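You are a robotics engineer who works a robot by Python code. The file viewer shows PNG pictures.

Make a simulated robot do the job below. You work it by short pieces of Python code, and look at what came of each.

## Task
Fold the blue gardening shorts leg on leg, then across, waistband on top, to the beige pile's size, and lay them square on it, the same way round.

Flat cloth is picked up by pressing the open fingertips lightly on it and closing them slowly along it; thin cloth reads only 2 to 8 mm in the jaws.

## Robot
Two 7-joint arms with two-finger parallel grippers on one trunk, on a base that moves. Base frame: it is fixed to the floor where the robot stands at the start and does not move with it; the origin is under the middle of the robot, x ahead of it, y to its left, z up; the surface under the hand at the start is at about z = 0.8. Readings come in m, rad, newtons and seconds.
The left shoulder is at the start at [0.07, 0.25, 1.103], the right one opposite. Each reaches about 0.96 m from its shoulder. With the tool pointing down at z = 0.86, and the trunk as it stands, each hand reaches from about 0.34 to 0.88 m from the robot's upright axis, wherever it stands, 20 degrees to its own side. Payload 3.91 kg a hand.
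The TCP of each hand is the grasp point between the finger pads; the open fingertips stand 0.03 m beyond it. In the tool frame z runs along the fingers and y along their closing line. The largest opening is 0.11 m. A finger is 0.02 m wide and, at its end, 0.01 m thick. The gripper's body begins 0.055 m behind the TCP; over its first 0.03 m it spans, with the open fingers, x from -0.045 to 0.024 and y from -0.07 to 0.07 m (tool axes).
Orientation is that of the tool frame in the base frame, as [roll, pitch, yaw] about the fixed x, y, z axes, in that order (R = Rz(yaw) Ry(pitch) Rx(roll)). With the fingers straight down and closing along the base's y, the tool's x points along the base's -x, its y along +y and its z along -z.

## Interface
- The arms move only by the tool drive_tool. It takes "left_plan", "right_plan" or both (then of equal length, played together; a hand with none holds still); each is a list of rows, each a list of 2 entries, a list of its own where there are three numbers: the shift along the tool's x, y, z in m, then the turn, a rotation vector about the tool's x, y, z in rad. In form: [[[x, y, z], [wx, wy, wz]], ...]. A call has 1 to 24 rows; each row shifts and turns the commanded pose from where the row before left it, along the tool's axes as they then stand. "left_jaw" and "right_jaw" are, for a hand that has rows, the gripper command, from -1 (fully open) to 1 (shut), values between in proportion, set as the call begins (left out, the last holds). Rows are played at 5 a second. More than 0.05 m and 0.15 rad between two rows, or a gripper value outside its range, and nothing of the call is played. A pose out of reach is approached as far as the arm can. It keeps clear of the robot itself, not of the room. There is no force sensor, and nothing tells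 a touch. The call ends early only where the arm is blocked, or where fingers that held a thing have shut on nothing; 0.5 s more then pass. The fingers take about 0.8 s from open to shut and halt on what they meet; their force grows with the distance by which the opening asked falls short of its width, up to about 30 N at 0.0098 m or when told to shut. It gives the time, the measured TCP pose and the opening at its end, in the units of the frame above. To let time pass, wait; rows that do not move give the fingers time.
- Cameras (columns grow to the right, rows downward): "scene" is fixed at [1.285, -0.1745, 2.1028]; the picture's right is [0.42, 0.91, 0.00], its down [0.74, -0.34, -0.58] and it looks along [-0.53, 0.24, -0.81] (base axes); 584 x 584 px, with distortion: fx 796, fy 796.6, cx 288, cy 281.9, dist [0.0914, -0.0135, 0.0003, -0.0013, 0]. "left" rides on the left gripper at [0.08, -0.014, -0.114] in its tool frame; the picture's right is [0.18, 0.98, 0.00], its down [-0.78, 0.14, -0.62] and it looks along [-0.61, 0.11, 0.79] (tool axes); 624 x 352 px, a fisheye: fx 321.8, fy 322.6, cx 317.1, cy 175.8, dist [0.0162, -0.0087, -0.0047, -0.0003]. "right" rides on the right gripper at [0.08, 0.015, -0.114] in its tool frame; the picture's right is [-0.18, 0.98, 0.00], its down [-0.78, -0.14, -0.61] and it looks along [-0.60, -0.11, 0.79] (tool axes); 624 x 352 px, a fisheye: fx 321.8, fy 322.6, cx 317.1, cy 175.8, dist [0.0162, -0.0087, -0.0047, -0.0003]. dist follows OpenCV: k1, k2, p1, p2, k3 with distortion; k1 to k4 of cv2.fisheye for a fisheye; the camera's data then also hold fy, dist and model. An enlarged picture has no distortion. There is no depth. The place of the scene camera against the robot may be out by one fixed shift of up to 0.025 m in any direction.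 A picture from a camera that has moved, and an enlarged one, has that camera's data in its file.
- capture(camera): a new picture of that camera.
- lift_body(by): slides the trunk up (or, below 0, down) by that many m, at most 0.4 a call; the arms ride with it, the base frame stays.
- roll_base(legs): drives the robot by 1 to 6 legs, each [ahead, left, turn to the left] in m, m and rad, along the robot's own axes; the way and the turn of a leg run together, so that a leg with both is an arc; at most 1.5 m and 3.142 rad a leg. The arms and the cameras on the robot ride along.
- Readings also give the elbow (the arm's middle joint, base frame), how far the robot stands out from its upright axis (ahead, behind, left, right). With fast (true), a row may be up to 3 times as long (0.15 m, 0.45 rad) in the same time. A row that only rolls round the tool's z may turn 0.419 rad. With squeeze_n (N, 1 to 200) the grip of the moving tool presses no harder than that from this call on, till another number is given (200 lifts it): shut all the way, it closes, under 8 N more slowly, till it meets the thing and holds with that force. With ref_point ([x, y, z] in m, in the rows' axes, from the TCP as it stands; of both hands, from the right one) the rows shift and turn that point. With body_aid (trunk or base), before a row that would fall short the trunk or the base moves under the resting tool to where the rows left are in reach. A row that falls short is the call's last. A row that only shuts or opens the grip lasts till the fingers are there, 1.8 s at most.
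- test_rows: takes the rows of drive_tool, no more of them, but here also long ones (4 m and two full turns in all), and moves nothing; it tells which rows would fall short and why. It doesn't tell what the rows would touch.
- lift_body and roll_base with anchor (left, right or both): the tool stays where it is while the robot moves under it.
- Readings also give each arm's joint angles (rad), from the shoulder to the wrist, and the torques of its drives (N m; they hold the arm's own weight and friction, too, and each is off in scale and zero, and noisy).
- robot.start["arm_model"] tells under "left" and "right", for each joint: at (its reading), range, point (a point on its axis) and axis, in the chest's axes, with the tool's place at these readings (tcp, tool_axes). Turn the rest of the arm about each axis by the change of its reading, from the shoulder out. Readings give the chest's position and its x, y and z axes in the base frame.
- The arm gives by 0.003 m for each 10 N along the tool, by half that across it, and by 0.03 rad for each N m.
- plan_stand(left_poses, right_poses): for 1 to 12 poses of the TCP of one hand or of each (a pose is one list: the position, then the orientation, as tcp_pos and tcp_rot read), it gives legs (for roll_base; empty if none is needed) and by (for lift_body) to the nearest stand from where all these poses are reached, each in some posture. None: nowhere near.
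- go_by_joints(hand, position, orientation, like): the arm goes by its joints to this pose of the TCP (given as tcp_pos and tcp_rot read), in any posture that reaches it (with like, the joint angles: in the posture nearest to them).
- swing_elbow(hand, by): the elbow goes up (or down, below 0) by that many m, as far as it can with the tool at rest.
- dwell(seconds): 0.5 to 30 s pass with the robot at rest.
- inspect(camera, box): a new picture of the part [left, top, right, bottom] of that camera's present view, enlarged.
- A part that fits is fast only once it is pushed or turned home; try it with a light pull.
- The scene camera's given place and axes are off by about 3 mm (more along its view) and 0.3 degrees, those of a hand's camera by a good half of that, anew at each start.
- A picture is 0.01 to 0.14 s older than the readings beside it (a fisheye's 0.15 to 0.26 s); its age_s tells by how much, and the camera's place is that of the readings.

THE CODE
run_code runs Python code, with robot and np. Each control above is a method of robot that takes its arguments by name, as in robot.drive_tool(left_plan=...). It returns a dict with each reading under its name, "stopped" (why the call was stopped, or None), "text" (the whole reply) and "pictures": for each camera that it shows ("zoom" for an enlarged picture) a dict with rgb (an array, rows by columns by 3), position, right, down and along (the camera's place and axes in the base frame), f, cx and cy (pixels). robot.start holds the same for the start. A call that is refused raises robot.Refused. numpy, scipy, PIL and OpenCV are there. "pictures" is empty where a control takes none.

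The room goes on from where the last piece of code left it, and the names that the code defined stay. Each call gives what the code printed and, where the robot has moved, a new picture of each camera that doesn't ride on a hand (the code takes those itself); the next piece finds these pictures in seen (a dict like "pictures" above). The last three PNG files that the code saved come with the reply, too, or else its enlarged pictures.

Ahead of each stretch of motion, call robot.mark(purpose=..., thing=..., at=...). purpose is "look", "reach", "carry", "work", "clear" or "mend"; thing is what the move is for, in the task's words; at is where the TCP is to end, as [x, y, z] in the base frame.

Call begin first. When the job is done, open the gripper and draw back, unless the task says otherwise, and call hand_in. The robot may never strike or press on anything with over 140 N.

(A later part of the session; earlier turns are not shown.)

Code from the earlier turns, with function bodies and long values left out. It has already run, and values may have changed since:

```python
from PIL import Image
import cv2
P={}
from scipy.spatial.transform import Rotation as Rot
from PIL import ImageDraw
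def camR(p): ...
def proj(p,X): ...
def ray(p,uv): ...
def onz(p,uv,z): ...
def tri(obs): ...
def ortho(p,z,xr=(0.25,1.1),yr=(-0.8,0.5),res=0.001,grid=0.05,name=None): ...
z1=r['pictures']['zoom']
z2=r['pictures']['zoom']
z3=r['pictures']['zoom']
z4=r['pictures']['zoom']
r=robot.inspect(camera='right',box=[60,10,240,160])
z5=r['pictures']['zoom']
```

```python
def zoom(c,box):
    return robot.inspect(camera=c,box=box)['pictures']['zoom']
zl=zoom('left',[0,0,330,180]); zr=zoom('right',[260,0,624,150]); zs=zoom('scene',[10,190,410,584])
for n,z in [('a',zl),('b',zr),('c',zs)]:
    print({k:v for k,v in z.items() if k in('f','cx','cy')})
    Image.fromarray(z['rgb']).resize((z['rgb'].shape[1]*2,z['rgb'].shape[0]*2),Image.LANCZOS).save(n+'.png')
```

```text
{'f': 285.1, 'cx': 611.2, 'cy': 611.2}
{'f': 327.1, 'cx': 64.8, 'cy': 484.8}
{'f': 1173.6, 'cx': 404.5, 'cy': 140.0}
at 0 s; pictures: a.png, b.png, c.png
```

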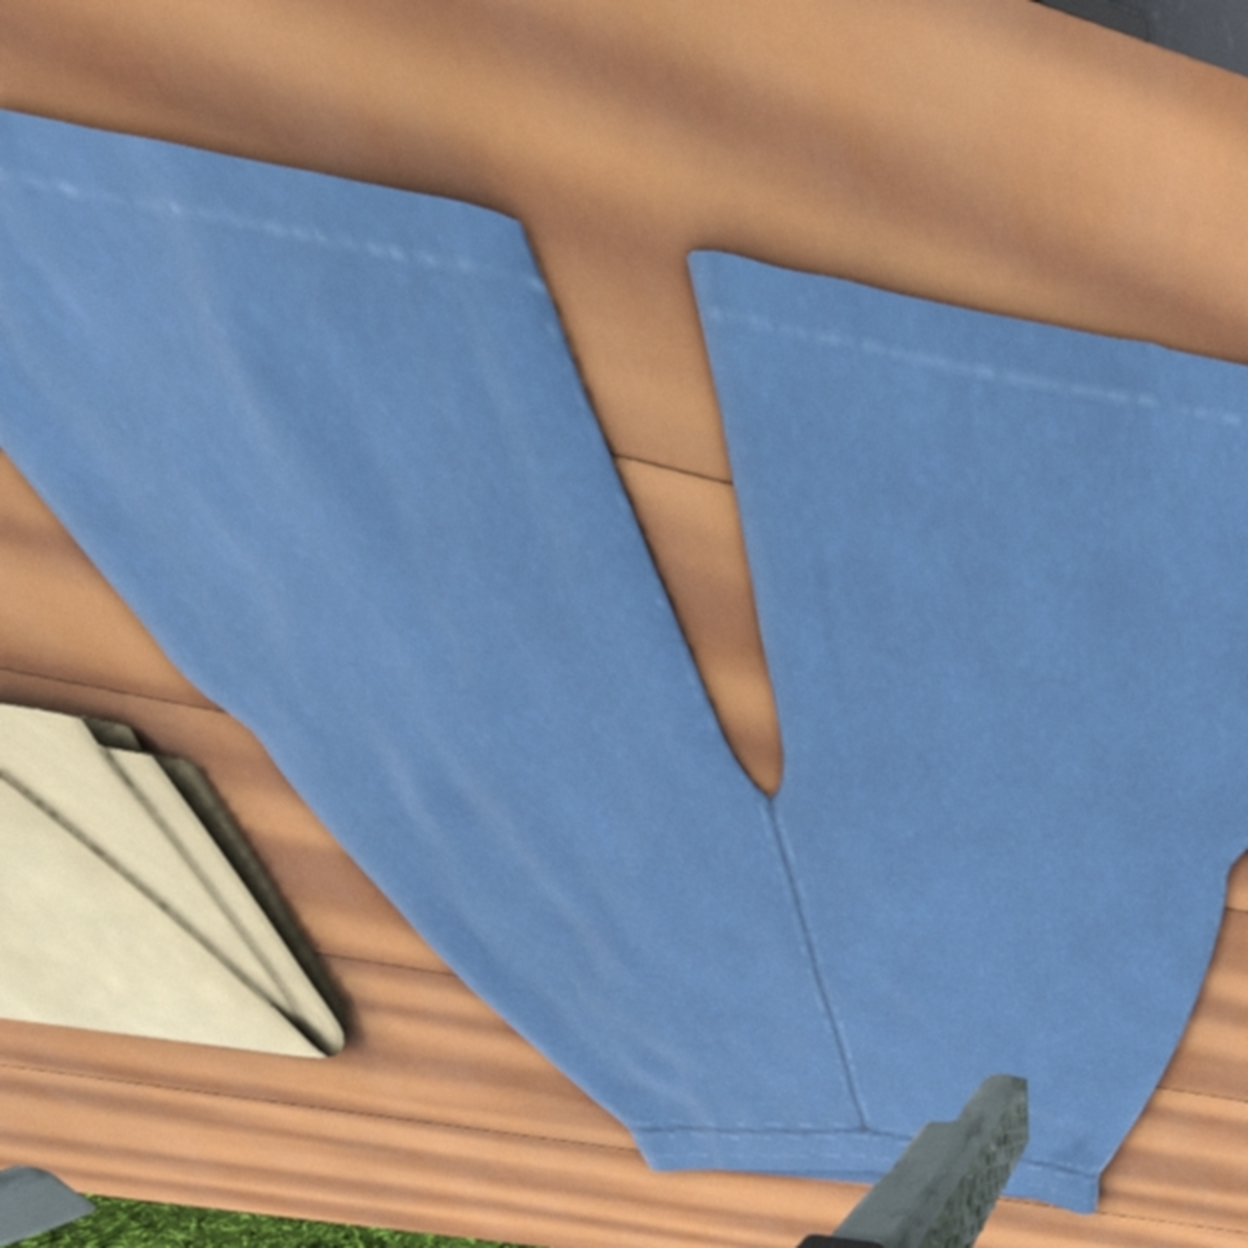

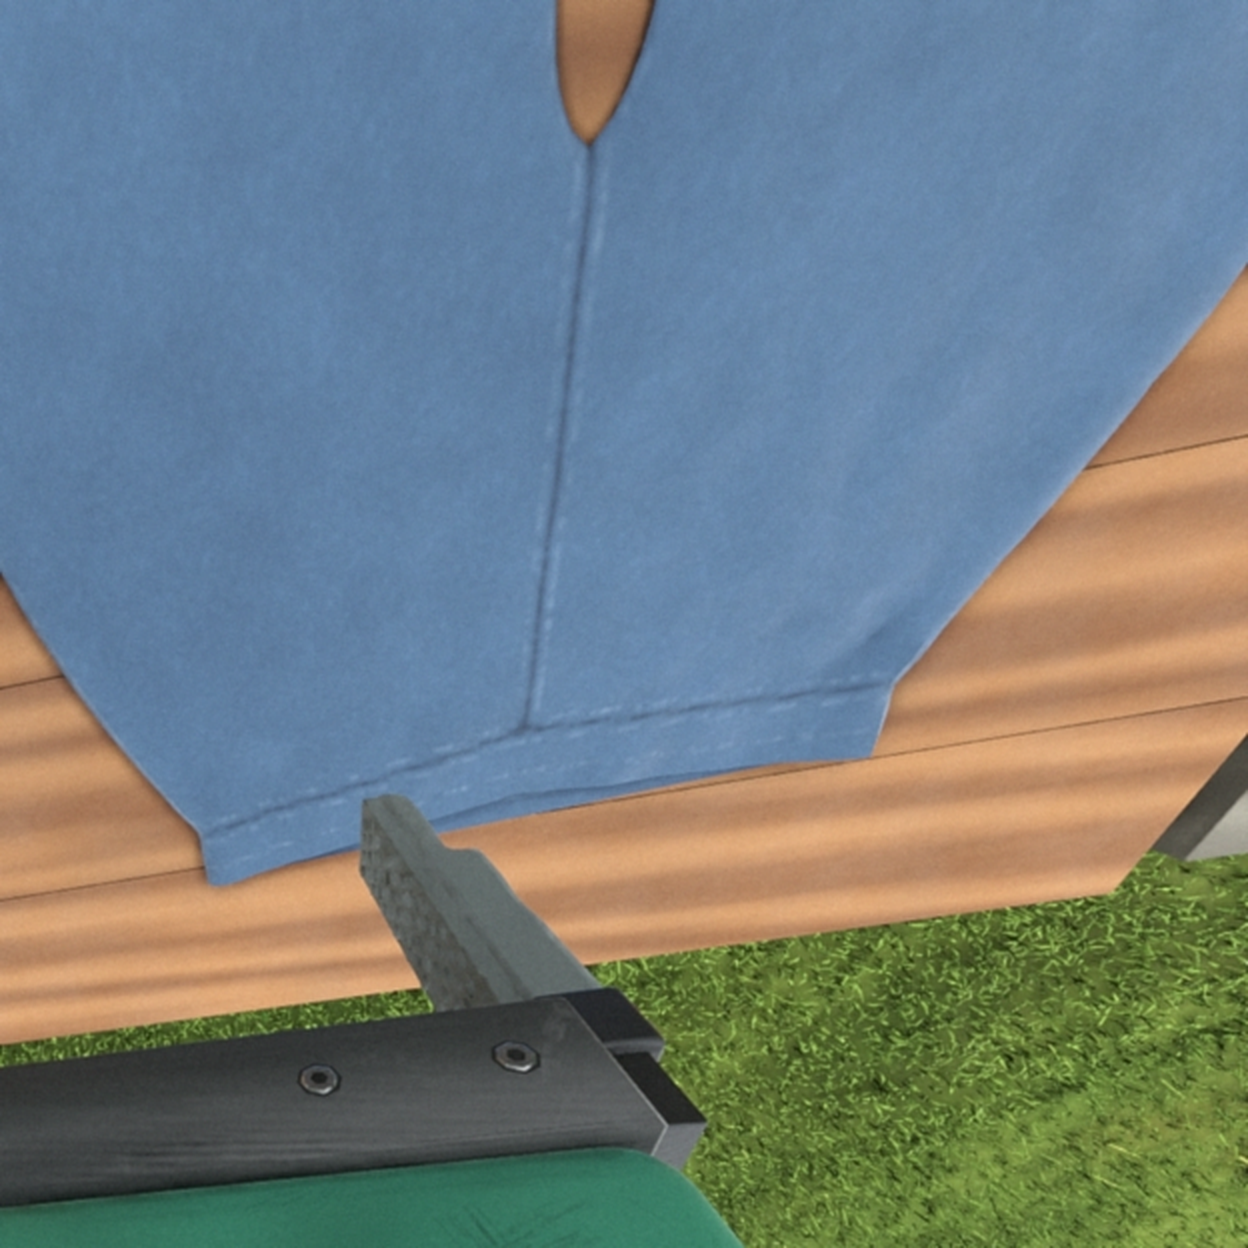

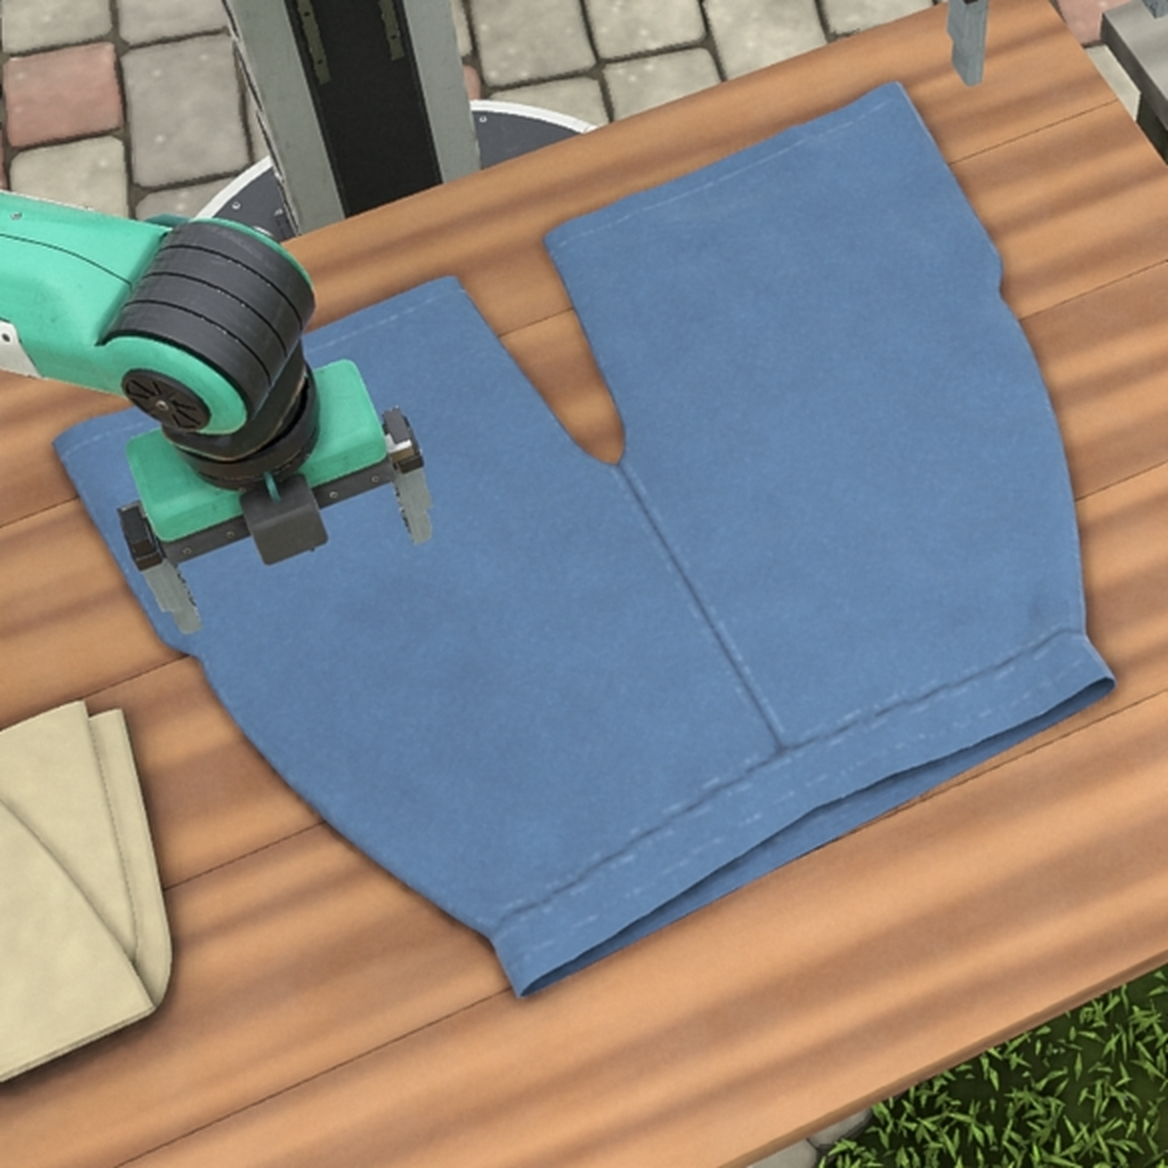

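```python
from scipy.optimize import least_squares
h=lambda u,v:(u/2-.25,v/2-.25)
pts=dict(
 crotch=[(zl,h(771,797)),(zr,h(589,146)),(zs,h(617,465))],
 mid=[(zl,h(864,1129)),(zr,h(526,728)),(zs,h(781,748))],
 rs=[(zl,h(636,1131)),(zr,h(201,838)),(zs,h(492,930))],
 ls=[(zl,h(1102,1175)),(zr,h(893,683)),(zs,h(1086,633))],
 ihr=[(zl,h(519,220)),(zs,h(456,277))],
 ihl=[(zl,h(689,254)),(zs,h(543,238))],
 pf=[(zl,h(330,1056)),(z5,h(1122,897)),(z1,(228,447))],
 ph1=[(zl,h(82,717)),(z5,h(836,77)),(z1,(140,62))],
 ph2=[(zl,h(153,753)),(z5,h(947,129)),(z1,(187,72))],
 tc=[(zr,h(1115,890)),(P['scene'],h(1105,884))])
def is_scene(p): return p['position'][2]>2
def adj(p,d,w=(0,0,0)):
    q=dict(p); q['position']=np.array(p['position'])+d; R=Rot.from_rotvec(w).as_matrix()
    for k in('right','down','along'): q[k]=R@np.array(p[k])
    return q
def res(x):
    out=[]
    for n,obs in pts.items():
        o=[(adj(p,x[:3],x[3:6]) if is_scene(p) else p,uv) for p,uv in obs]
        X,_=tri(o)
        for p,uv in o:
            v=ray(p,uv)[0]; dlt=X-p['position']; out+=list((dlt-v*(v@dlt))/0.002)
    return np.r_[out,x[3:6]/0.005,x[:3]/0.02]
s=least_squares(res,np.zeros(6)); SX=s.x; print(SX)
def fix(p): return adj(p,SX[:3],SX[3:6]) if is_scene(p) else p
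for n,obs in pts.items():
    o=[(fix(p),uv) for p,uv in obs]; X,e=tri(o); print(n,X.round(4),e, tri(obs[:2])[0].round(4) if len(obs)>2 else '')
ortho(fix(zs),0.805,xr=(0.25,0.9),yr=(-0.45,0.4),res=0.0007,name='a.png')
ortho(zl,0.805,xr=(0.25,0.9),yr=(-0.45,0.4),res=0.0007,name='b.png')
```

```text
[ 0.01263387 -0.02131569  0.0130296  -0.00336791  0.00116101 -0.00185404]
crotch [0.5235 0.0179 0.7964] [0.0012, 0.0013, 0.0009] [0.5233 0.0184 0.7971]
mid [0.7527 0.0312 0.804 ] [0.0014, 0.0011, 0.0007] [0.7519 0.0312 0.8051]
rs [ 0.788  -0.1648  0.8037] [0.0023, 0.0026, 0.002] [ 0.7907 -0.1657  0.8002]
ls [0.7638 0.2334 0.8043] [0.0004, 0.0009, 0.0008] [0.7644 0.2333 0.8035]
ihr [ 0.3351 -0.0271  0.7946] [0.0005, 0.0005] 
ihl [0.3309 0.0397 0.796 ] [0.0002, 0.0002] 
pf [ 0.7517 -0.3529  0.8124] [0.0035, 0.0029, 0.0007] [ 0.7508 -0.352   0.8138]
ph1 [ 0.5506 -0.3411  0.8096] [0.0027, 0.0023, 0.0004] [ 0.5505 -0.3413  0.8096]
ph2 [ 0.5633 -0.3221  0.806 ] [0.0029, 0.0026, 0.0004] [ 0.5631 -0.3221  0.8062]
tc [0.9509 0.4724 0.7924] [0.0005, 0.0005]
at 0 s; pictures: a.png, b.png
```

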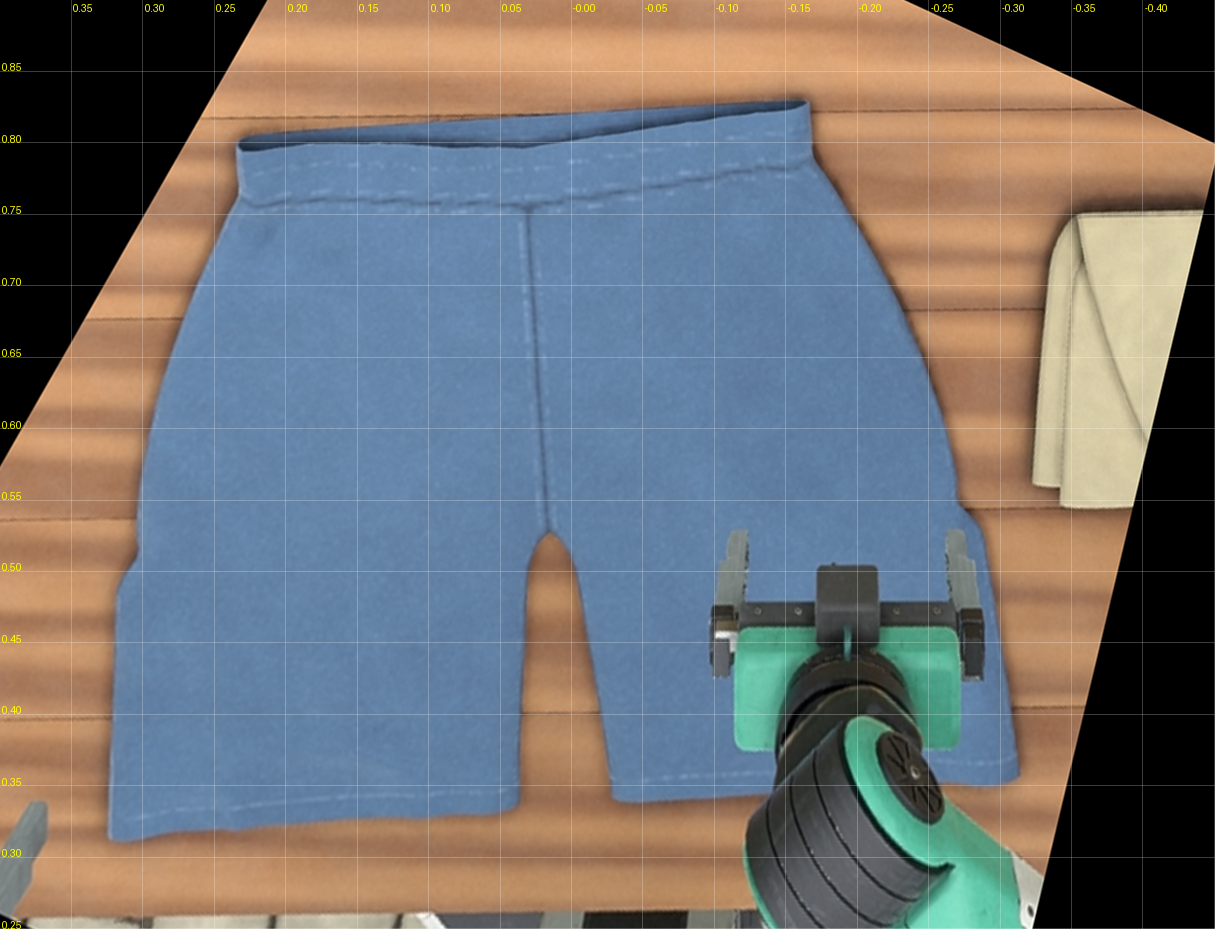

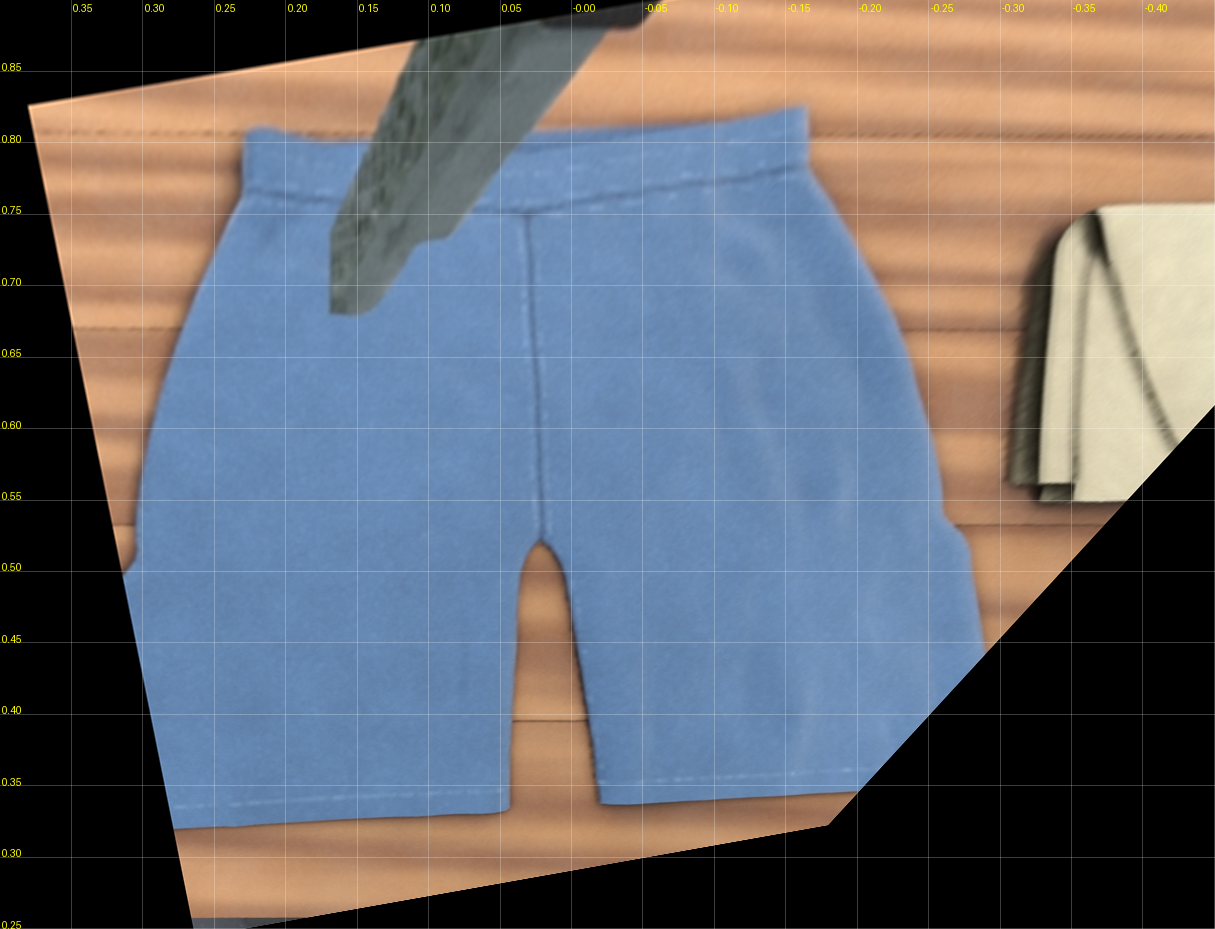

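```python
def Rm(rpy): return Rot.from_euler('xyz',rpy).as_matrix()
def rpy(R): return Rot.from_matrix(R).as_euler('xyz')
R0=np.diag([-1.,1,-1])
def Rz(a): return Rot.from_rotvec([0,0,a]).as_matrix()
def Rx(a): return Rot.from_rotvec([a,0,0]).as_matrix()
def Ry(a): return Rot.from_rotvec([0,a,0]).as_matrix()
D=np.radians
last=robot.start
def pose(r,hand): return np.array(r[hand+'_tcp_pos'],float),Rm(r[hand+'_tcp_rot'])
def rows_from(p0,poses):
    p,R=p0; out=[]
    for q,Q in poses:
        out.append([list(map(float,R.T@(np.array(q)-p))),list(map(float,Rot.from_matrix(R.T@Q).as_rotvec()))]); p,R=np.array(q),Q
    return out
def test(L=None,Rr=None,cur=None):
    cur=cur or last; kw={}
    if L: kw['left_plan']=rows_from(pose(cur,'left'),L)
    if Rr: kw['right_plan']=rows_from(pose(cur,'right'),Rr)
    try: return robot.test_rows(**kw)['text']
    except robot.Refused as e: return 'REF '+str(e)
AX=D(3.5); O=np.array([0.5235,0.018]); av=np.array([np.cos(AX),np.sin(AX)]); bv=np.array([-np.sin(AX),np.cos(AX)])
def S(a,b,z): return np.r_[O+a*av+b*bv,z]
Lp=[(S(0.265,-0.19,0.82),Rz(AX)@R0),(S(0.265,0.19,0.84),Rz(AX)@Rx(D(-30))@R0)]
Rp=[(S(-0.165,-0.305,0.82),Rz(AX)@R0),(S(-0.165,0.305,0.84),Rz(AX)@Rx(D(-30))@R0)]
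print(Lp,Rp)
print(test(Lp,Rp))
f=lambda L:[list(map(float,np.r_[p,rpy(R)])) for p,R in L]
for a,b in[(Lp,Rp),(Rp,Lp),(Lp[:1],Rp[:1]),(Lp[1:],Rp[1:]),(Rp[:1],Lp[:1]),(Rp[1:],Lp[1:])]:
    print(robot.plan_stand(left_poses=f(a),right_poses=f(b))['text'])
print('leg foot',onz(fix(P['scene']),[h(908,1148),h(886,1135),h(925,1135)],0.0))
print('table corners',onz(fix(P['scene']),[h(1105,884),h(730,360)],0.79))
m=robot.start['arm_model']['left']; pt=np.array(m['point']); print(np.linalg.norm(pt[3]-pt[1]),np.linalg.norm(pt[5]-pt[3]),np.linalg.norm(np.array(m['tcp'])-pt[5]))
```

```text
[(array([ 0.79960494, -0.15546775,  0.82      ]), array([[-0.9981348 , -0.06104854,  0.        ],
       [-0.06104854,  0.9981348 ,  0.        ],
       [ 0.        ,  0.        , -1.        ]])), (array([0.7764065 , 0.22382347, 0.84      ]), array([[-0.9981348 , -0.05286959,  0.03052427],
       [-0.06104854,  0.86441009, -0.4990674 ],
       [ 0.        , -0.5       , -0.8660254 ]]))] [(array([ 0.37742756, -0.29650412,  0.82      ]), array([[-0.9981348 , -0.06104854,  0.        ],
       [-0.06104854,  0.9981348 ,  0.        ],
       [ 0.        ,  0.        , -1.        ]])), (array([0.34018795, 0.3123581 , 0.84      ]), array([[-0.9981348 , -0.05286959,  0.03052427],
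       [-0.06104854,  0.86441009, -0.4990674 ],
       [ 0.        , -0.5       , -0.8660254 ]]))]
left hand would fall short: row 1, 2 (row 1: joint 2 at its end (1 is at the shoulder); short by 0.089 m and 0.0 rad; another posture of the arm reaches the last pose; with body_aid the robot looks for a place from which the rows are in reach)
right hand would fall short: row 2 (row 2: joint 2, 6 at its end (1 is at the shoulder); short by 0.102 m and 0.087 rad; no clear posture reaches the last pose from here; it does with the base 0.0 m ahead and 0.2 to the left; with body_aid the robot looks for a place from which the rows are in reach)
legs: None
by: None
legs: [[0.15, 0.0, 0.0], [0.0, 0.0, 1.571]]
by: 0.0
legs: [[0.075, -0.075, 0.0], [0.0, 0.0, -0.524]]
by: 0.0
legs: [[0.075, 0.15, 0.0]]
by: -0.1
legs: [[0.15, -0.075, 0.0]]
by: 0.0
legs: [[0.15, 0.075, 0.0], [0.0, 0.0, 0.524]]
by: 0.0
leg foot [[0.93573972 0.42980179 0.        ]
 [0.91062213 0.41272178 0.        ]
 [0.9310253  0.45817371 0.        ]]
table corners [[0.94988705 0.4740494  0.79      ]
 [0.25559465 0.46921907 0.79      ]]
0.40053470511305256 0.3705295264887807 0.19000728933385688
at 0 s; pictures: scene
```

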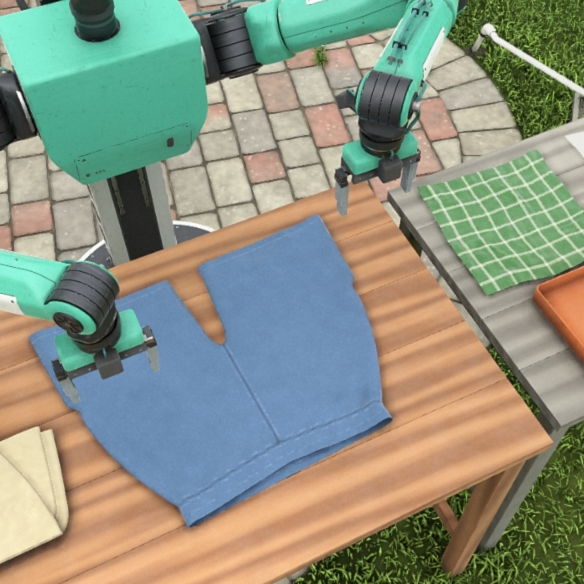

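```python
za=zoom('right',[0,0,624,352]); zb=zoom('left',[0,0,624,352]); zc=zoom('scene',[0,100,480,400])
for n,z in [('a',za),('b',zb),('c',zc)]:
    print({k:v for k,v in z.items() if k in('f','cx','cy')})
    Image.fromarray(z['rgb']).resize((z['rgb'].shape[1]*2,z['rgb'].shape[0]*2),Image.LANCZOS).save(n+'.png')
```

```text
{'f': 145.5, 'cx': 311.8, 'cy': 311.8}
{'f': 145.5, 'cx': 311.8, 'cy': 311.8}
{'f': 977.7, 'cx': 349.2, 'cy': 330.7}
at 0 s; pictures: a.png, b.png, c.png
```

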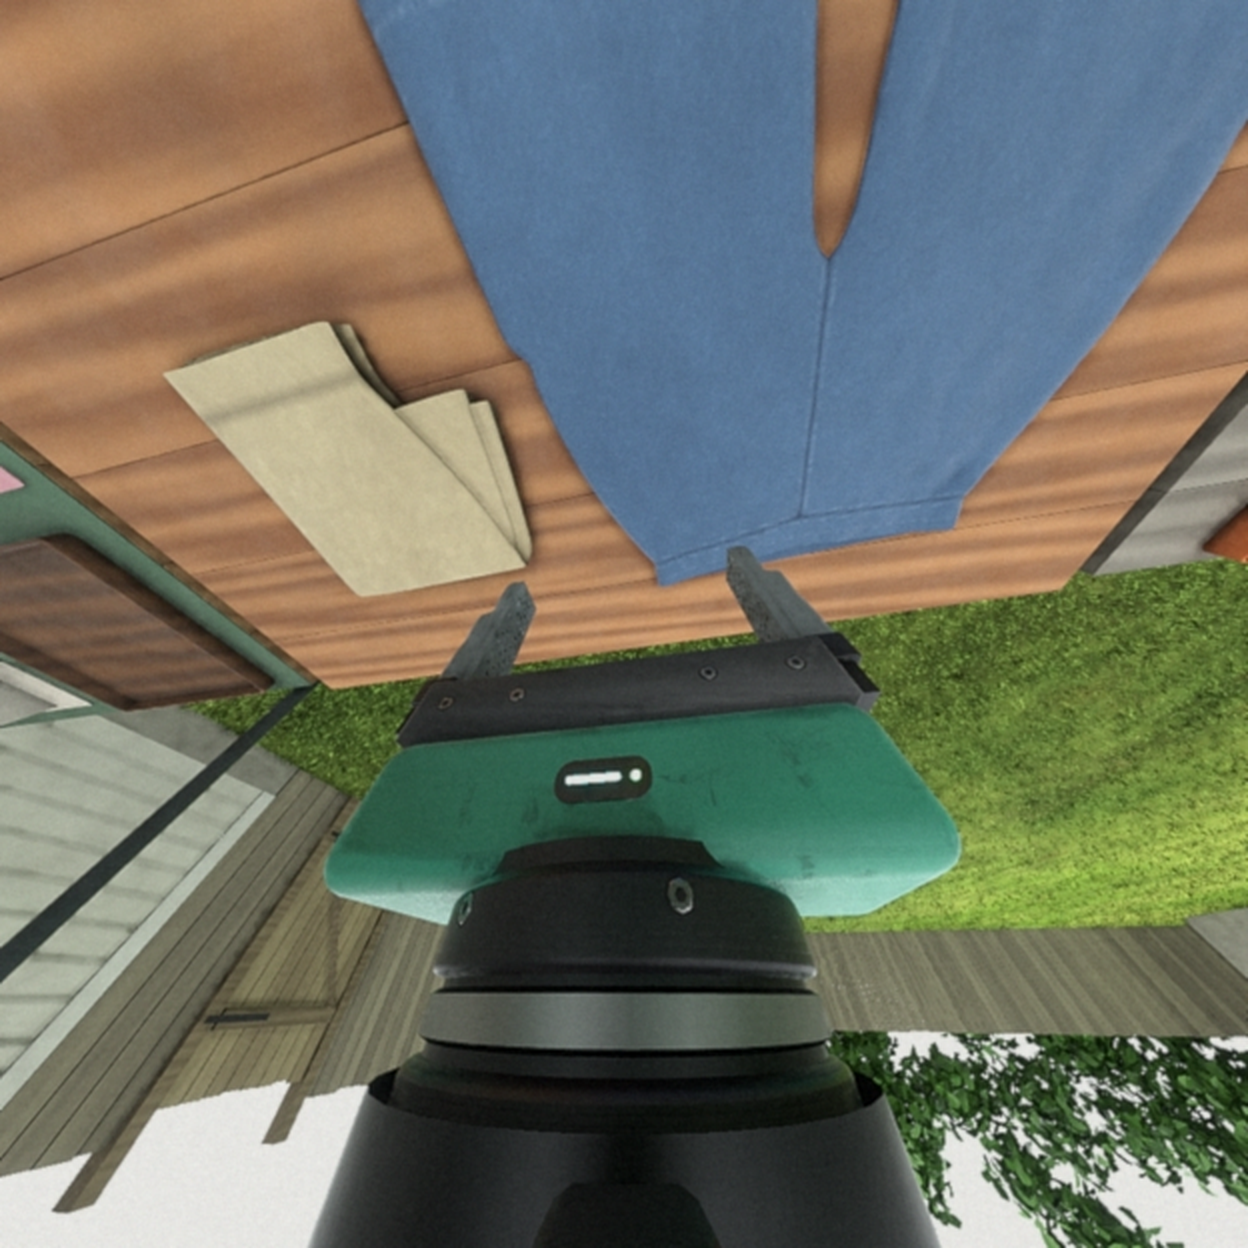

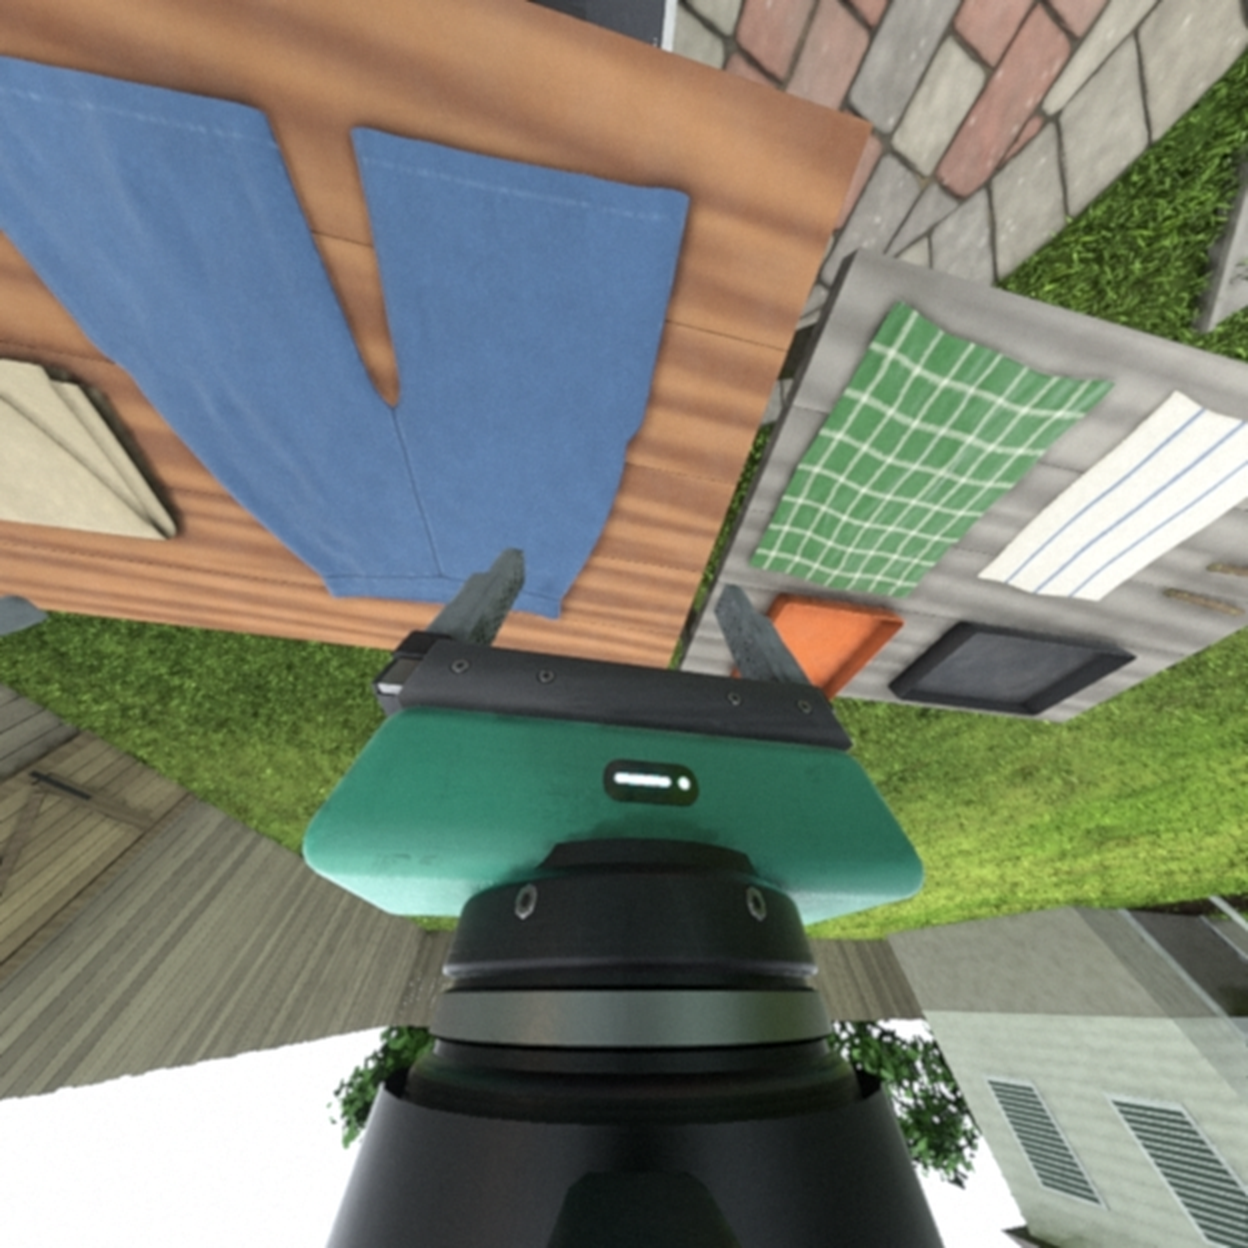

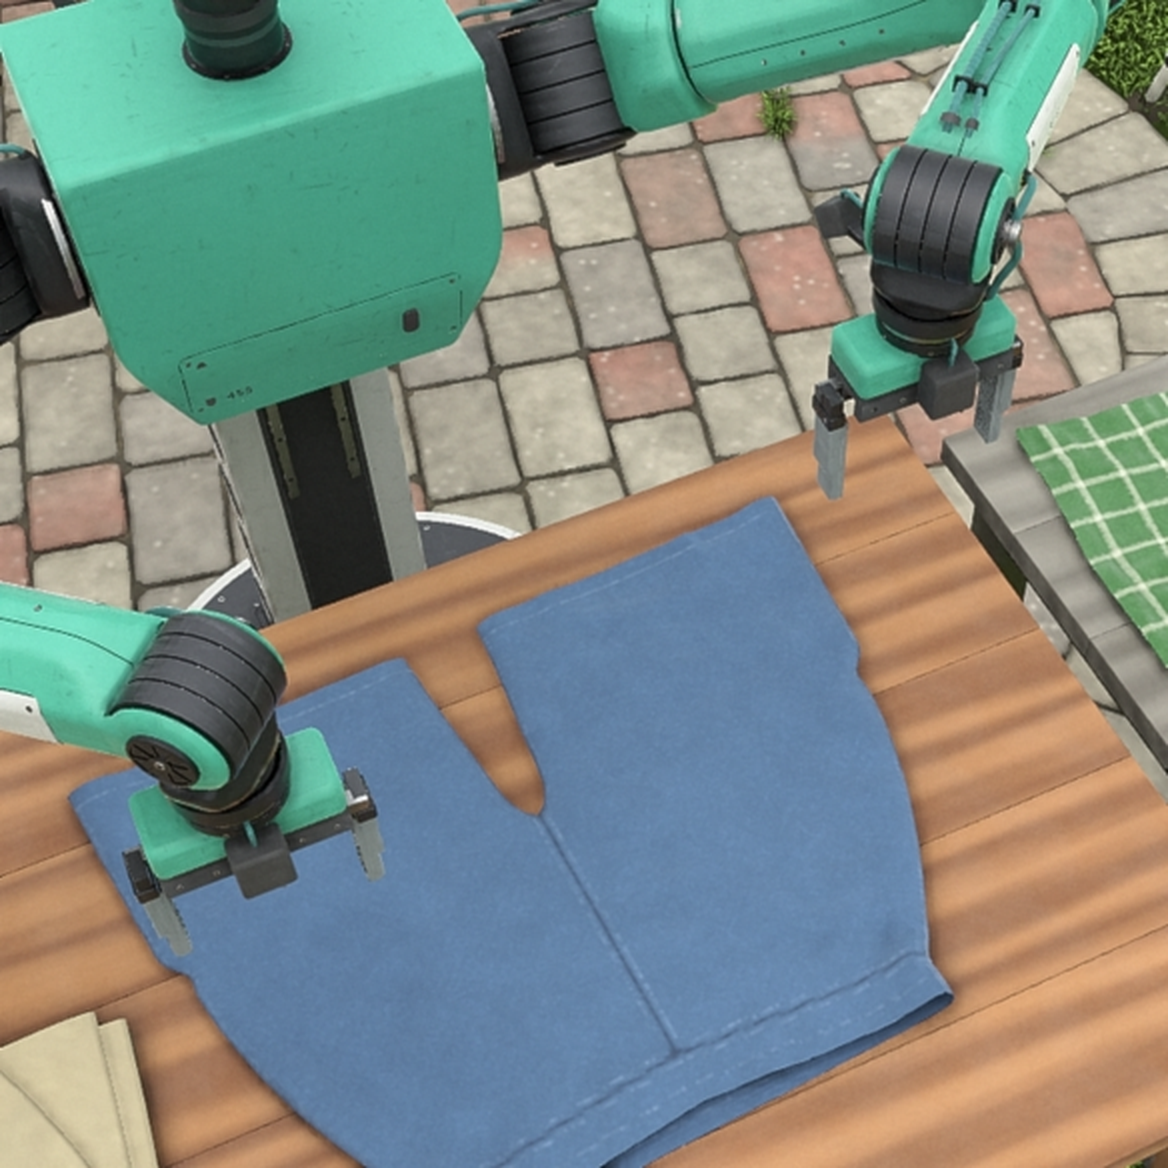

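```python
print('table far right',onz(za,[h(330,688),h(0,442)],0.79))
ZT=0.791
def torel(st,pr):
    p,R=pr; Q=Rz(-st[2]); return Q@(np.array(p)-np.array([st[0],st[1],0])),Q@R
def toabs(st,pr):
    p,R=pr; Q=Rz(st[2]); return Q@np.array(p)+np.array([st[0],st[1],0]),Q@R
def tipP(tip,R): return (np.array(tip)-0.03*R[:,2],R)
def ori(tilt=0,lean=0,yaw=0): # tilt>0: fingers point to -b; lean>0: fingers point ahead
    return Rz(AX+D(yaw))@Ry(-D(lean))@Rx(-D(tilt))@R0
aH,rH,aW,rW=-0.168,0.300,0.266,0.185
def f1(al,a,r,tilt,lean=0,yaw=0,dz=0):
    return tipP(S(a,-r*np.cos(D(al)),ZT+dz+r*np.sin(D(al))),ori(tilt,lean,yaw))
print(ori(30)[:,2],ori(0,20)[:,2])
def trial(st1,al=55,tiltE=35,leanW=10):
    # cone apex
    aA=aH+(aW-aH)*rH/(rH-rW); A=S(aA,0,0)
    th=2*np.arctan(rH*np.cos(D(al))/(aA-aH))
    c=A+Rz(-th)@(np.array([st1[0],st1[1],0])-A); st2=(c[0],c[1],st1[2]-th)
    y=np.degrees(th)/2
    L=[torel(st1,f1(0,aH,rH,0,dz=0.08)),torel(st1,f1(0,aH,rH,0)),torel(st1,f1(30,aH,rH,0)),torel(st1,f1(al,aH,rH,0,0,y)),torel(st2,f1(150,aH,rH,tiltE*.7)),torel(st2,f1(180,aH,rH,tiltE,dz=0.02)),torel(st2,f1(180,aH,rH+0.04,tiltE,dz=0.07))]
    R_=[torel(st1,f1(0,aW,rW,0,dz=0.08)),torel(st1,f1(0,aW,rW,0)),torel(st1,f1(30,aW,rW,0)),torel(st1,f1(al,aW,rW,0,0,y)),torel(st2,f1(150,aW,rW,tiltE*.7,leanW)),torel(st2,f1(180,aW,rW,tiltE,leanW,dz=0.02)),torel(st2,f1(180,aW,rW+0.04,tiltE,leanW,dz=0.07))]
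    print('st1',st1[:2],np.degrees(st1[2]),'st2',np.round(st2[:2],3),np.degrees(st2[2]).round(1),'L0',L[1][0].round(2),'R0',R_[1][0].round(2),'Le',L[5][0].round(2),'Re',R_[5][0].round(2))
    print(test(L,R_))
for st in [(0.04,-0.28,D(30)),(0.04,-0.33,D(30)),(0.06,-0.33,D(25)),(0.06,-0.36,D(35)),(0.02,-0.3,D(35))]:
    trial(st)
```

```text
table far right [[ 0.96208068 -0.88762233  0.79      ]
 [ 0.49639053 -0.92803452  0.79      ]]
[ 0.03052427 -0.4990674  -0.8660254 ] [ 0.34138221  0.02087983 -0.93969262]
st1 (0.04, -0.28) 29.999999999999996 st2 [-0.001  0.166] 12.7 L0 [ 0.28 -0.18  0.82] R0 [ 0.72 -0.27  0.82] Le [0.36 0.08 0.84] Re [ 0.77 -0.1   0.84]
every row is in reach
st1 (0.04, -0.33) 29.999999999999996 st2 [-0.016  0.118] 12.7 L0 [ 0.31 -0.13  0.82] R0 [ 0.75 -0.22  0.82] Le [0.39 0.12 0.84] Re [ 0.79 -0.06  0.84]
right hand would fall short: row 6, 7 (row 6: joint 4 at its end (1 is at the shoulder); short by 0.022 m and 0.052 rad; no clear posture reaches the last pose from here; it does with the base 0.1 m ahead and 0.0 to the left; it does with the tool turned by [0.279, -0.349, 0.279] rad about the base axes; with body_aid the robot looks for a place from which the rows are in reach)
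st1 (0.06, -0.33) 25.0 st2 [0.004 0.112] 7.7 L0 [ 0.3  -0.1   0.82] R0 [ 0.75 -0.15  0.82] Le [0.36 0.17 0.84] Re [0.78 0.02 0.84]
right hand would fall short: row 6, 7 (row 6: joint 2 at its end (1 is at the shoulder); short by 0.041 m and 0.105 rad; no clear posture reaches the last pose from here; it does with the base 0.071 m ahead and 0.071 to the left; it does with the tool turned by [0.297, -0.332, 0.279] rad about the base axes; with body_aid the robot looks for a place from which the rows are in reach)
st1 (0.06, -0.36) 35.0 st2 [-0.005  0.083] 17.7 L0 [ 0.3  -0.12  0.82] R0 [ 0.73 -0.25  0.82] Le [0.4  0.13 0.84] Re [ 0.79 -0.09  0.84]
right hand would fall short: row 6, 7 (row 6: the arm is stretched; short by 0.005 m and 0.017 rad; no clear posture reaches the last pose from here; it does with the base 0.1 m ahead and 0.0 to the left; it does with the tool turned by [0.244, -0.367, 0.279] rad about the base axes; with body_aid the robot looks for a place from which the rows are in reach)
st1 (0.02, -0.3) 35.0 st2 [-0.026  0.153] 17.7 L0 [ 0.29 -0.2   0.82] R0 [ 0.72 -0.33  0.82] Le [0.4  0.05 0.84] Re [ 0.79 -0.16  0.84]
every row is in reach
at 0 s; pictures: scene
```

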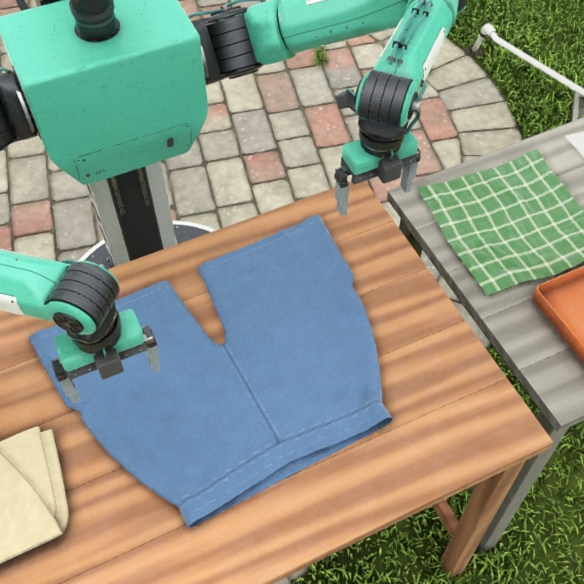

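```python
print(test([(np.array([0.45,-0.15,0.9]),R0)],[(np.array([0.78,-0.15,0.9]),R0)]))
print(test([(np.array([0.5,0.0,0.9]),R0)],[(np.array([0.5,-0.05,0.9]),R0)]))
for st in [(0.06,-0.26,D(30)),(0.07,-0.28,D(30)),(0.04,-0.24,D(30)),(0.05,-0.28,D(26)),(0.05,-0.28,D(34)),(0.09,-0.30,D(30))]:
    trial(st,tiltE=40)
# chest corners
zc_=fix(zc)
for nm,uvs in dict(bottom=[h(207,422),h(463,340)],top=[h(60,190),h(485,60)]).items():
    for x in (0.10,0.13,0.16,0.19):
        v=ray(zc_,uvs); o=zc_['position']; print(nm,x,(o+v*((x-o[0])/v[:,:1])).round(3).tolist())
```

```text
every row is in reach
left hand would fall short: row 1 (row 1: the arm would meet the other arm; short by 0.03 m and 0.0 rad; another posture of the arm reaches the last pose; with body_aid the robot looks for a place from which the rows are in reach)
right hand would fall short: row 1 (row 1: the arm would meet the other arm; short by 0.012 m and 0.0 rad; another posture of the arm reaches the last pose; with body_aid the robot looks for a place from which the rows are in reach)
st1 (0.06, -0.26) 29.999999999999996 st2 [0.024 0.179] 12.7 L0 [ 0.26 -0.18  0.82] R0 [ 0.7  -0.28  0.82] Le [0.34 0.08 0.83] Re [ 0.74 -0.11  0.83]
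every row is in reach
st1 (0.07, -0.28) 29.999999999999996 st2 [0.028 0.157] 12.7 L0 [ 0.26 -0.16  0.82] R0 [ 0.7  -0.25  0.82] Le [0.34 0.1  0.83] Re [ 0.74 -0.08  0.83]
every row is in reach
st1 (0.04, -0.24) 29.999999999999996 st2 [0.011 0.204] 12.7 L0 [ 0.26 -0.21  0.82] R0 [ 0.7  -0.3   0.82] Le [0.34 0.05 0.83] Re [ 0.75 -0.13  0.83]
every row is in reach
st1 (0.05, -0.28) 26.0 st2 [0.009 0.163] 8.7 L0 [ 0.29 -0.15  0.82] R0 [ 0.73 -0.21  0.82] Le [0.35 0.11 0.83] Re [ 0.77 -0.04  0.83]
right hand would fall short: row 7 (row 7: joint 2 at its end (1 is at the shoulder); short by 0.043 m and 0.0 rad; no clear posture reaches the last pose from here; it does with the base 0.1 m ahead and 0.0 to the left; it does with the tool turned by [0.297, -0.314, 0.297] rad about the base axes; with body_aid the robot looks for a place from which the rows are in reach)
st1 (0.05, -0.28) 34.0 st2 [0.009 0.163] 16.7 L0 [ 0.26 -0.19  0.82] R0 [ 0.69 -0.31  0.82] Le [0.36 0.06 0.83] Re [ 0.75 -0.15  0.83]
every row is in reach
st1 (0.09, -0.3) 29.999999999999996 st2 [0.041 0.132] 12.7 L0 [ 0.25 -0.13  0.82] R0 [ 0.69 -0.23  0.82] Le [0.33 0.12 0.83] Re [ 0.74 -0.06  0.83]
left hand would fall short: row 1, 2 (row 1: the arm would meet the robot's body; short by 0.007 m and 0.0 rad; another posture of the arm reaches the last pose; with body_aid the robot looks for a place from which the rows are in reach)
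bottom 0.1 [[0.1, -0.107, 0.887], [0.1, 0.124, 0.886]]
bottom 0.13 [[0.13, -0.109, 0.918], [0.13, 0.116, 0.917]]
bottom 0.16 [[0.16, -0.111, 0.949], [0.16, 0.108, 0.948]]
bottom 0.19 [[0.19, -0.113, 0.98], [0.19, 0.1, 0.979]]
top 0.1 [[0.1, -0.158, 1.159], [0.1, 0.173, 1.166]]
top 0.13 [[0.13, -0.159, 1.183], [0.13, 0.163, 1.189]]
top 0.16 [[0.16, -0.16, 1.207], [0.16, 0.154, 1.213]]
top 0.19 [[0.19, -0.161, 1.231], [0.19, 0.145, 1.237]]
at 0 s; pictures: scene
```

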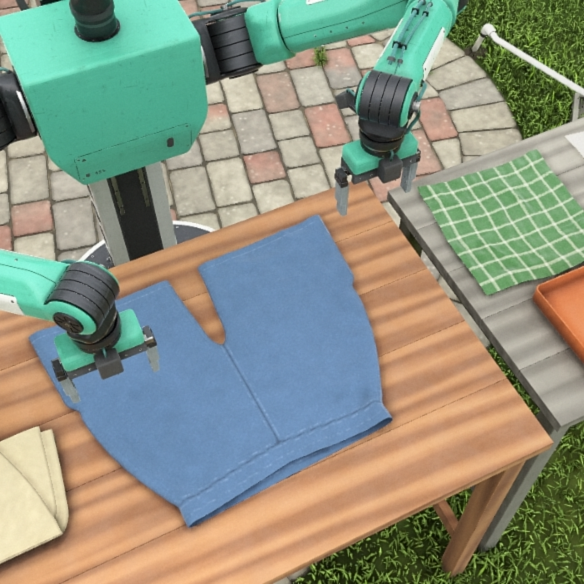

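```python
from scipy.spatial.transform import Slerp
def base(r=None): return np.array((r or last)['robot x, y, heading'],float)
def leg_to(st,cur=None):
    b=base() if cur is None else np.array(cur); th=st[2]-b[2]
    d=Rz(-b[2]-th/2)[:2,:2]@(np.array(st[:2])-b[:2]); k=1 if abs(th)<1e-6 else (th/2)/np.sin(th/2)
    return [float(d[0]*k),float(d[1]*k),float(th)]
def show(r):
    print('t',r['time'],'stopped',r['stopped'],'base',r['robot x, y, heading'],'chest z',r['chest position'][2])
    for hd in('left','right'):
        print(' ',hd,np.round(r[hd+'_tcp_pos'],4),np.round(r[hd+'_tcp_rot'],3),'w',r[hd+'_gripper_width'],'q',r[hd+'_joint angles'],'tau',r[hd+'_joint torques'],'elb',r[hd+'_elbow'])
st1=(0.05,-0.275,D(31))
robot.mark(purpose='reach',thing='blue gardening shorts, right side seam at hem and waistband',at=list(map(float,S(aH,-rH,0.821))))
lg=leg_to(st1); print(lg)
last=robot.roll_base(legs=[lg]); show(last); print(last['text'][-300:])
```

```text
[-0.02451008311858357, -0.28301063453582814, 0.5430520681182421]
t 2.1 stopped None base [0.0536, -0.2792, 0.535] chest z 1.1025
  left [0.363  0.2625 1.1278] [ 3.136e+00 -3.000e-03 -2.607e+00] w 0.11 q [2.246, 0.915, -1.899, 1.763, 2.002, -1.716, 0.806] tau [17.08, -8.03, 10.06, -3.48, 0.13, 0.31, -0.1] elb [0.0041, 0.3391, 1.26]
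  right [ 0.7242 -0.0972  1.086 ] [-3.136 -0.011 -2.601] w 0.11 q [1.95, 0.546, -1.723, 1.358, -1.264, 1.693, -2.339] tau [29.26, 0.6, 8.75, -1.88, 0.05, 0.28, 0.13] elb [0.621, -0.4528, 1.2298]
]
right_elbow: [0.621, -0.4528, 1.2298]
trunk travel left (down, up): [-0.538, 0.402]
robot x, y, heading: [0.0536, -0.2792, 0.535]
stands out: [0.72, 0.29, 0.64, 0.52]
chest position: [0.0556, -0.2757, 1.1025]
chest axes: [[0.8576, 0.5142, -0.004], [-0.5142, 0.8577, -0.0014], [0.0027, 0.0033, 1.0]]
at 2 s; pictures: scene
```

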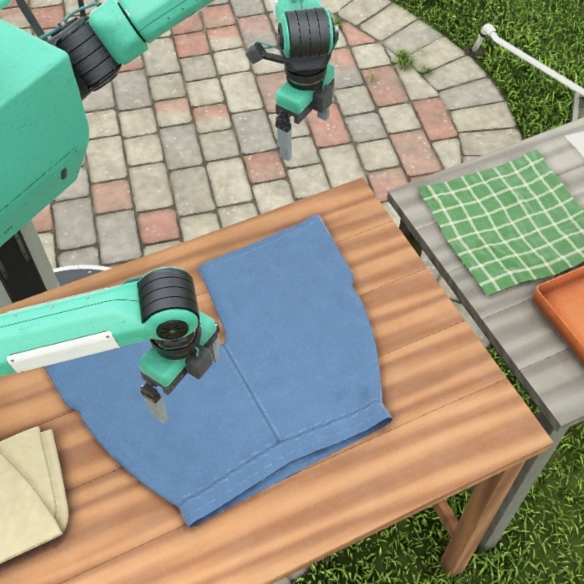

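```python
CMD={}
def sync(r=None,hands=('left','right')):
    for hd in hands: CMD[hd]=pose(r or last,hd)
sync()
def jaw(w): return float(np.clip(1-2*w/0.11,-1,1))
def interp(way,n,ease=True,ts=None):
    # way: list of poses incl. start; n rows
    P_=np.array([p for p,R in way]); Rs=Rot.from_matrix([R for p,R in way])
    if ts is None:
        d=np.linalg.norm(np.diff(P_,axis=0),axis=1)+0.15*(Rs[:-1].inv()*Rs[1:]).magnitude()+1e-6
        ts=np.r_[0,np.cumsum(d)]/d.sum()
    u=np.arange(1,n+1)/n
    if ease: u=0.5*u+0.5*(1-np.cos(np.pi*u))/2
    u=np.clip(u,0,ts[-1])
    if len(way)>2:
        from scipy.interpolate import PchipInterpolator
        pp=PchipInterpolator(ts,P_)(u)
    else: pp=np.array([np.interp(u,ts,P_[:,k]) for k in range(3)]).T
    return list(zip(pp,Slerp(ts,Rs)(u).as_matrix()))
def drive(L=None,Rr=None,lj=None,rj=None,dry=False,**kw):
    global last
    a={}
    for hd,pl,j in(('left',L,lj),('right',Rr,rj)):
        if pl:
            rows=rows_from(CMD[hd],pl); a[hd+'_plan']=rows
            m=max(np.linalg.norm(x[0]) for x in rows); w=max(np.linalg.norm(x[1]) for x in rows)
            assert m<0.0499 and w<0.1499,(hd,m,w)
    if dry: return robot.test_rows(**a)['text']
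    if L and lj is not None: a['left_jaw']=lj
    if Rr and rj is not None: a['right_jaw']=rj
    last=robot.drive_tool(**a,**kw)
    if L: CMD['left']=L[-1]
    if Rr: CMD['right']=Rr[-1]
    show(last)
    for hd in('left','right'):
        p,R=pose(last,hd); print('  err',hd,((p-CMD[hd][0])*1000).round(1),np.degrees(Rot.from_matrix(R@CMD[hd][1].T).as_rotvec()).round(2))
    return last
def mv(L=None,Rr=None,n=5,ease=True,ts=None,**kw):
    return drive(interp([CMD['left']]+L,n,ease,ts) if L else None,interp([CMD['right']]+Rr,n,ease,ts) if Rr else None,**kw)
def snap(names=('left','right'),k=2):
    out={}
    for c in names:
        p=robot.capture(camera=c)['pictures'][c]; out[c]=p
        Image.fromarray(p['rgb']).resize((p['rgb'].shape[1]*k,p['rgb'].shape[0]*k),Image.LANCZOS).save(c+'.png')
    return out
gL=tipP(S(-0.166,-0.303,ZT+0.06),ori()); gR=tipP(S(0.266,-0.187,ZT+0.06),ori())
print(gL[0],gR[0])
midL=(np.array([0.385,-0.12,0.99]),ori(yaw=10)); midR=(np.array([0.78,-0.135,0.96]),ori(yaw=10))
t=mv([midL,gL],[midR,gR],n=17,dry=True); print(t)
if 'every row' in t:
    mv([midL,gL],[midR,gR],n=17,lj=jaw(0.05),rj=jaw(0.05))
    H1=snap()
```

```text
[ 0.37630733 -0.2945689   0.881     ] [ 0.80041993 -0.1524123   0.881     ]
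every row is in reach
t 6.7 stopped None base [0.0538, -0.2794, 0.535] chest z 1.1022
  left [ 0.3758 -0.2965  0.8824] [ 3.138e+00 -2.000e-03 -3.082e+00] w 0.0499 q [1.974, -0.305, -1.85, 1.929, 1.824, -1.08, 1.635] tau [15.23, 5.73, 9.91, -2.36, 0.11, 0.13, -0.18] elb [0.3539, 0.031, 1.2451]
  right [ 0.8002 -0.1543  0.8821] [ 3.138 -0.004 -3.079] w 0.0499 q [1.698, 0.653, -1.862, 1.321, -1.415, 1.388, -2.025] tau [30.05, 1.0, 9.09, -1.24, 0.09, 0.26, 0.07] elb [0.6392, -0.485, 1.1391]
  err left [-0.5 -1.9  1.4] [ 0.2   0.13 -0.09]
  err right [-0.2 -1.9  1.1] [0.19 0.24 0.09]
at 7 s; pictures: scene, left.png, right.png
```

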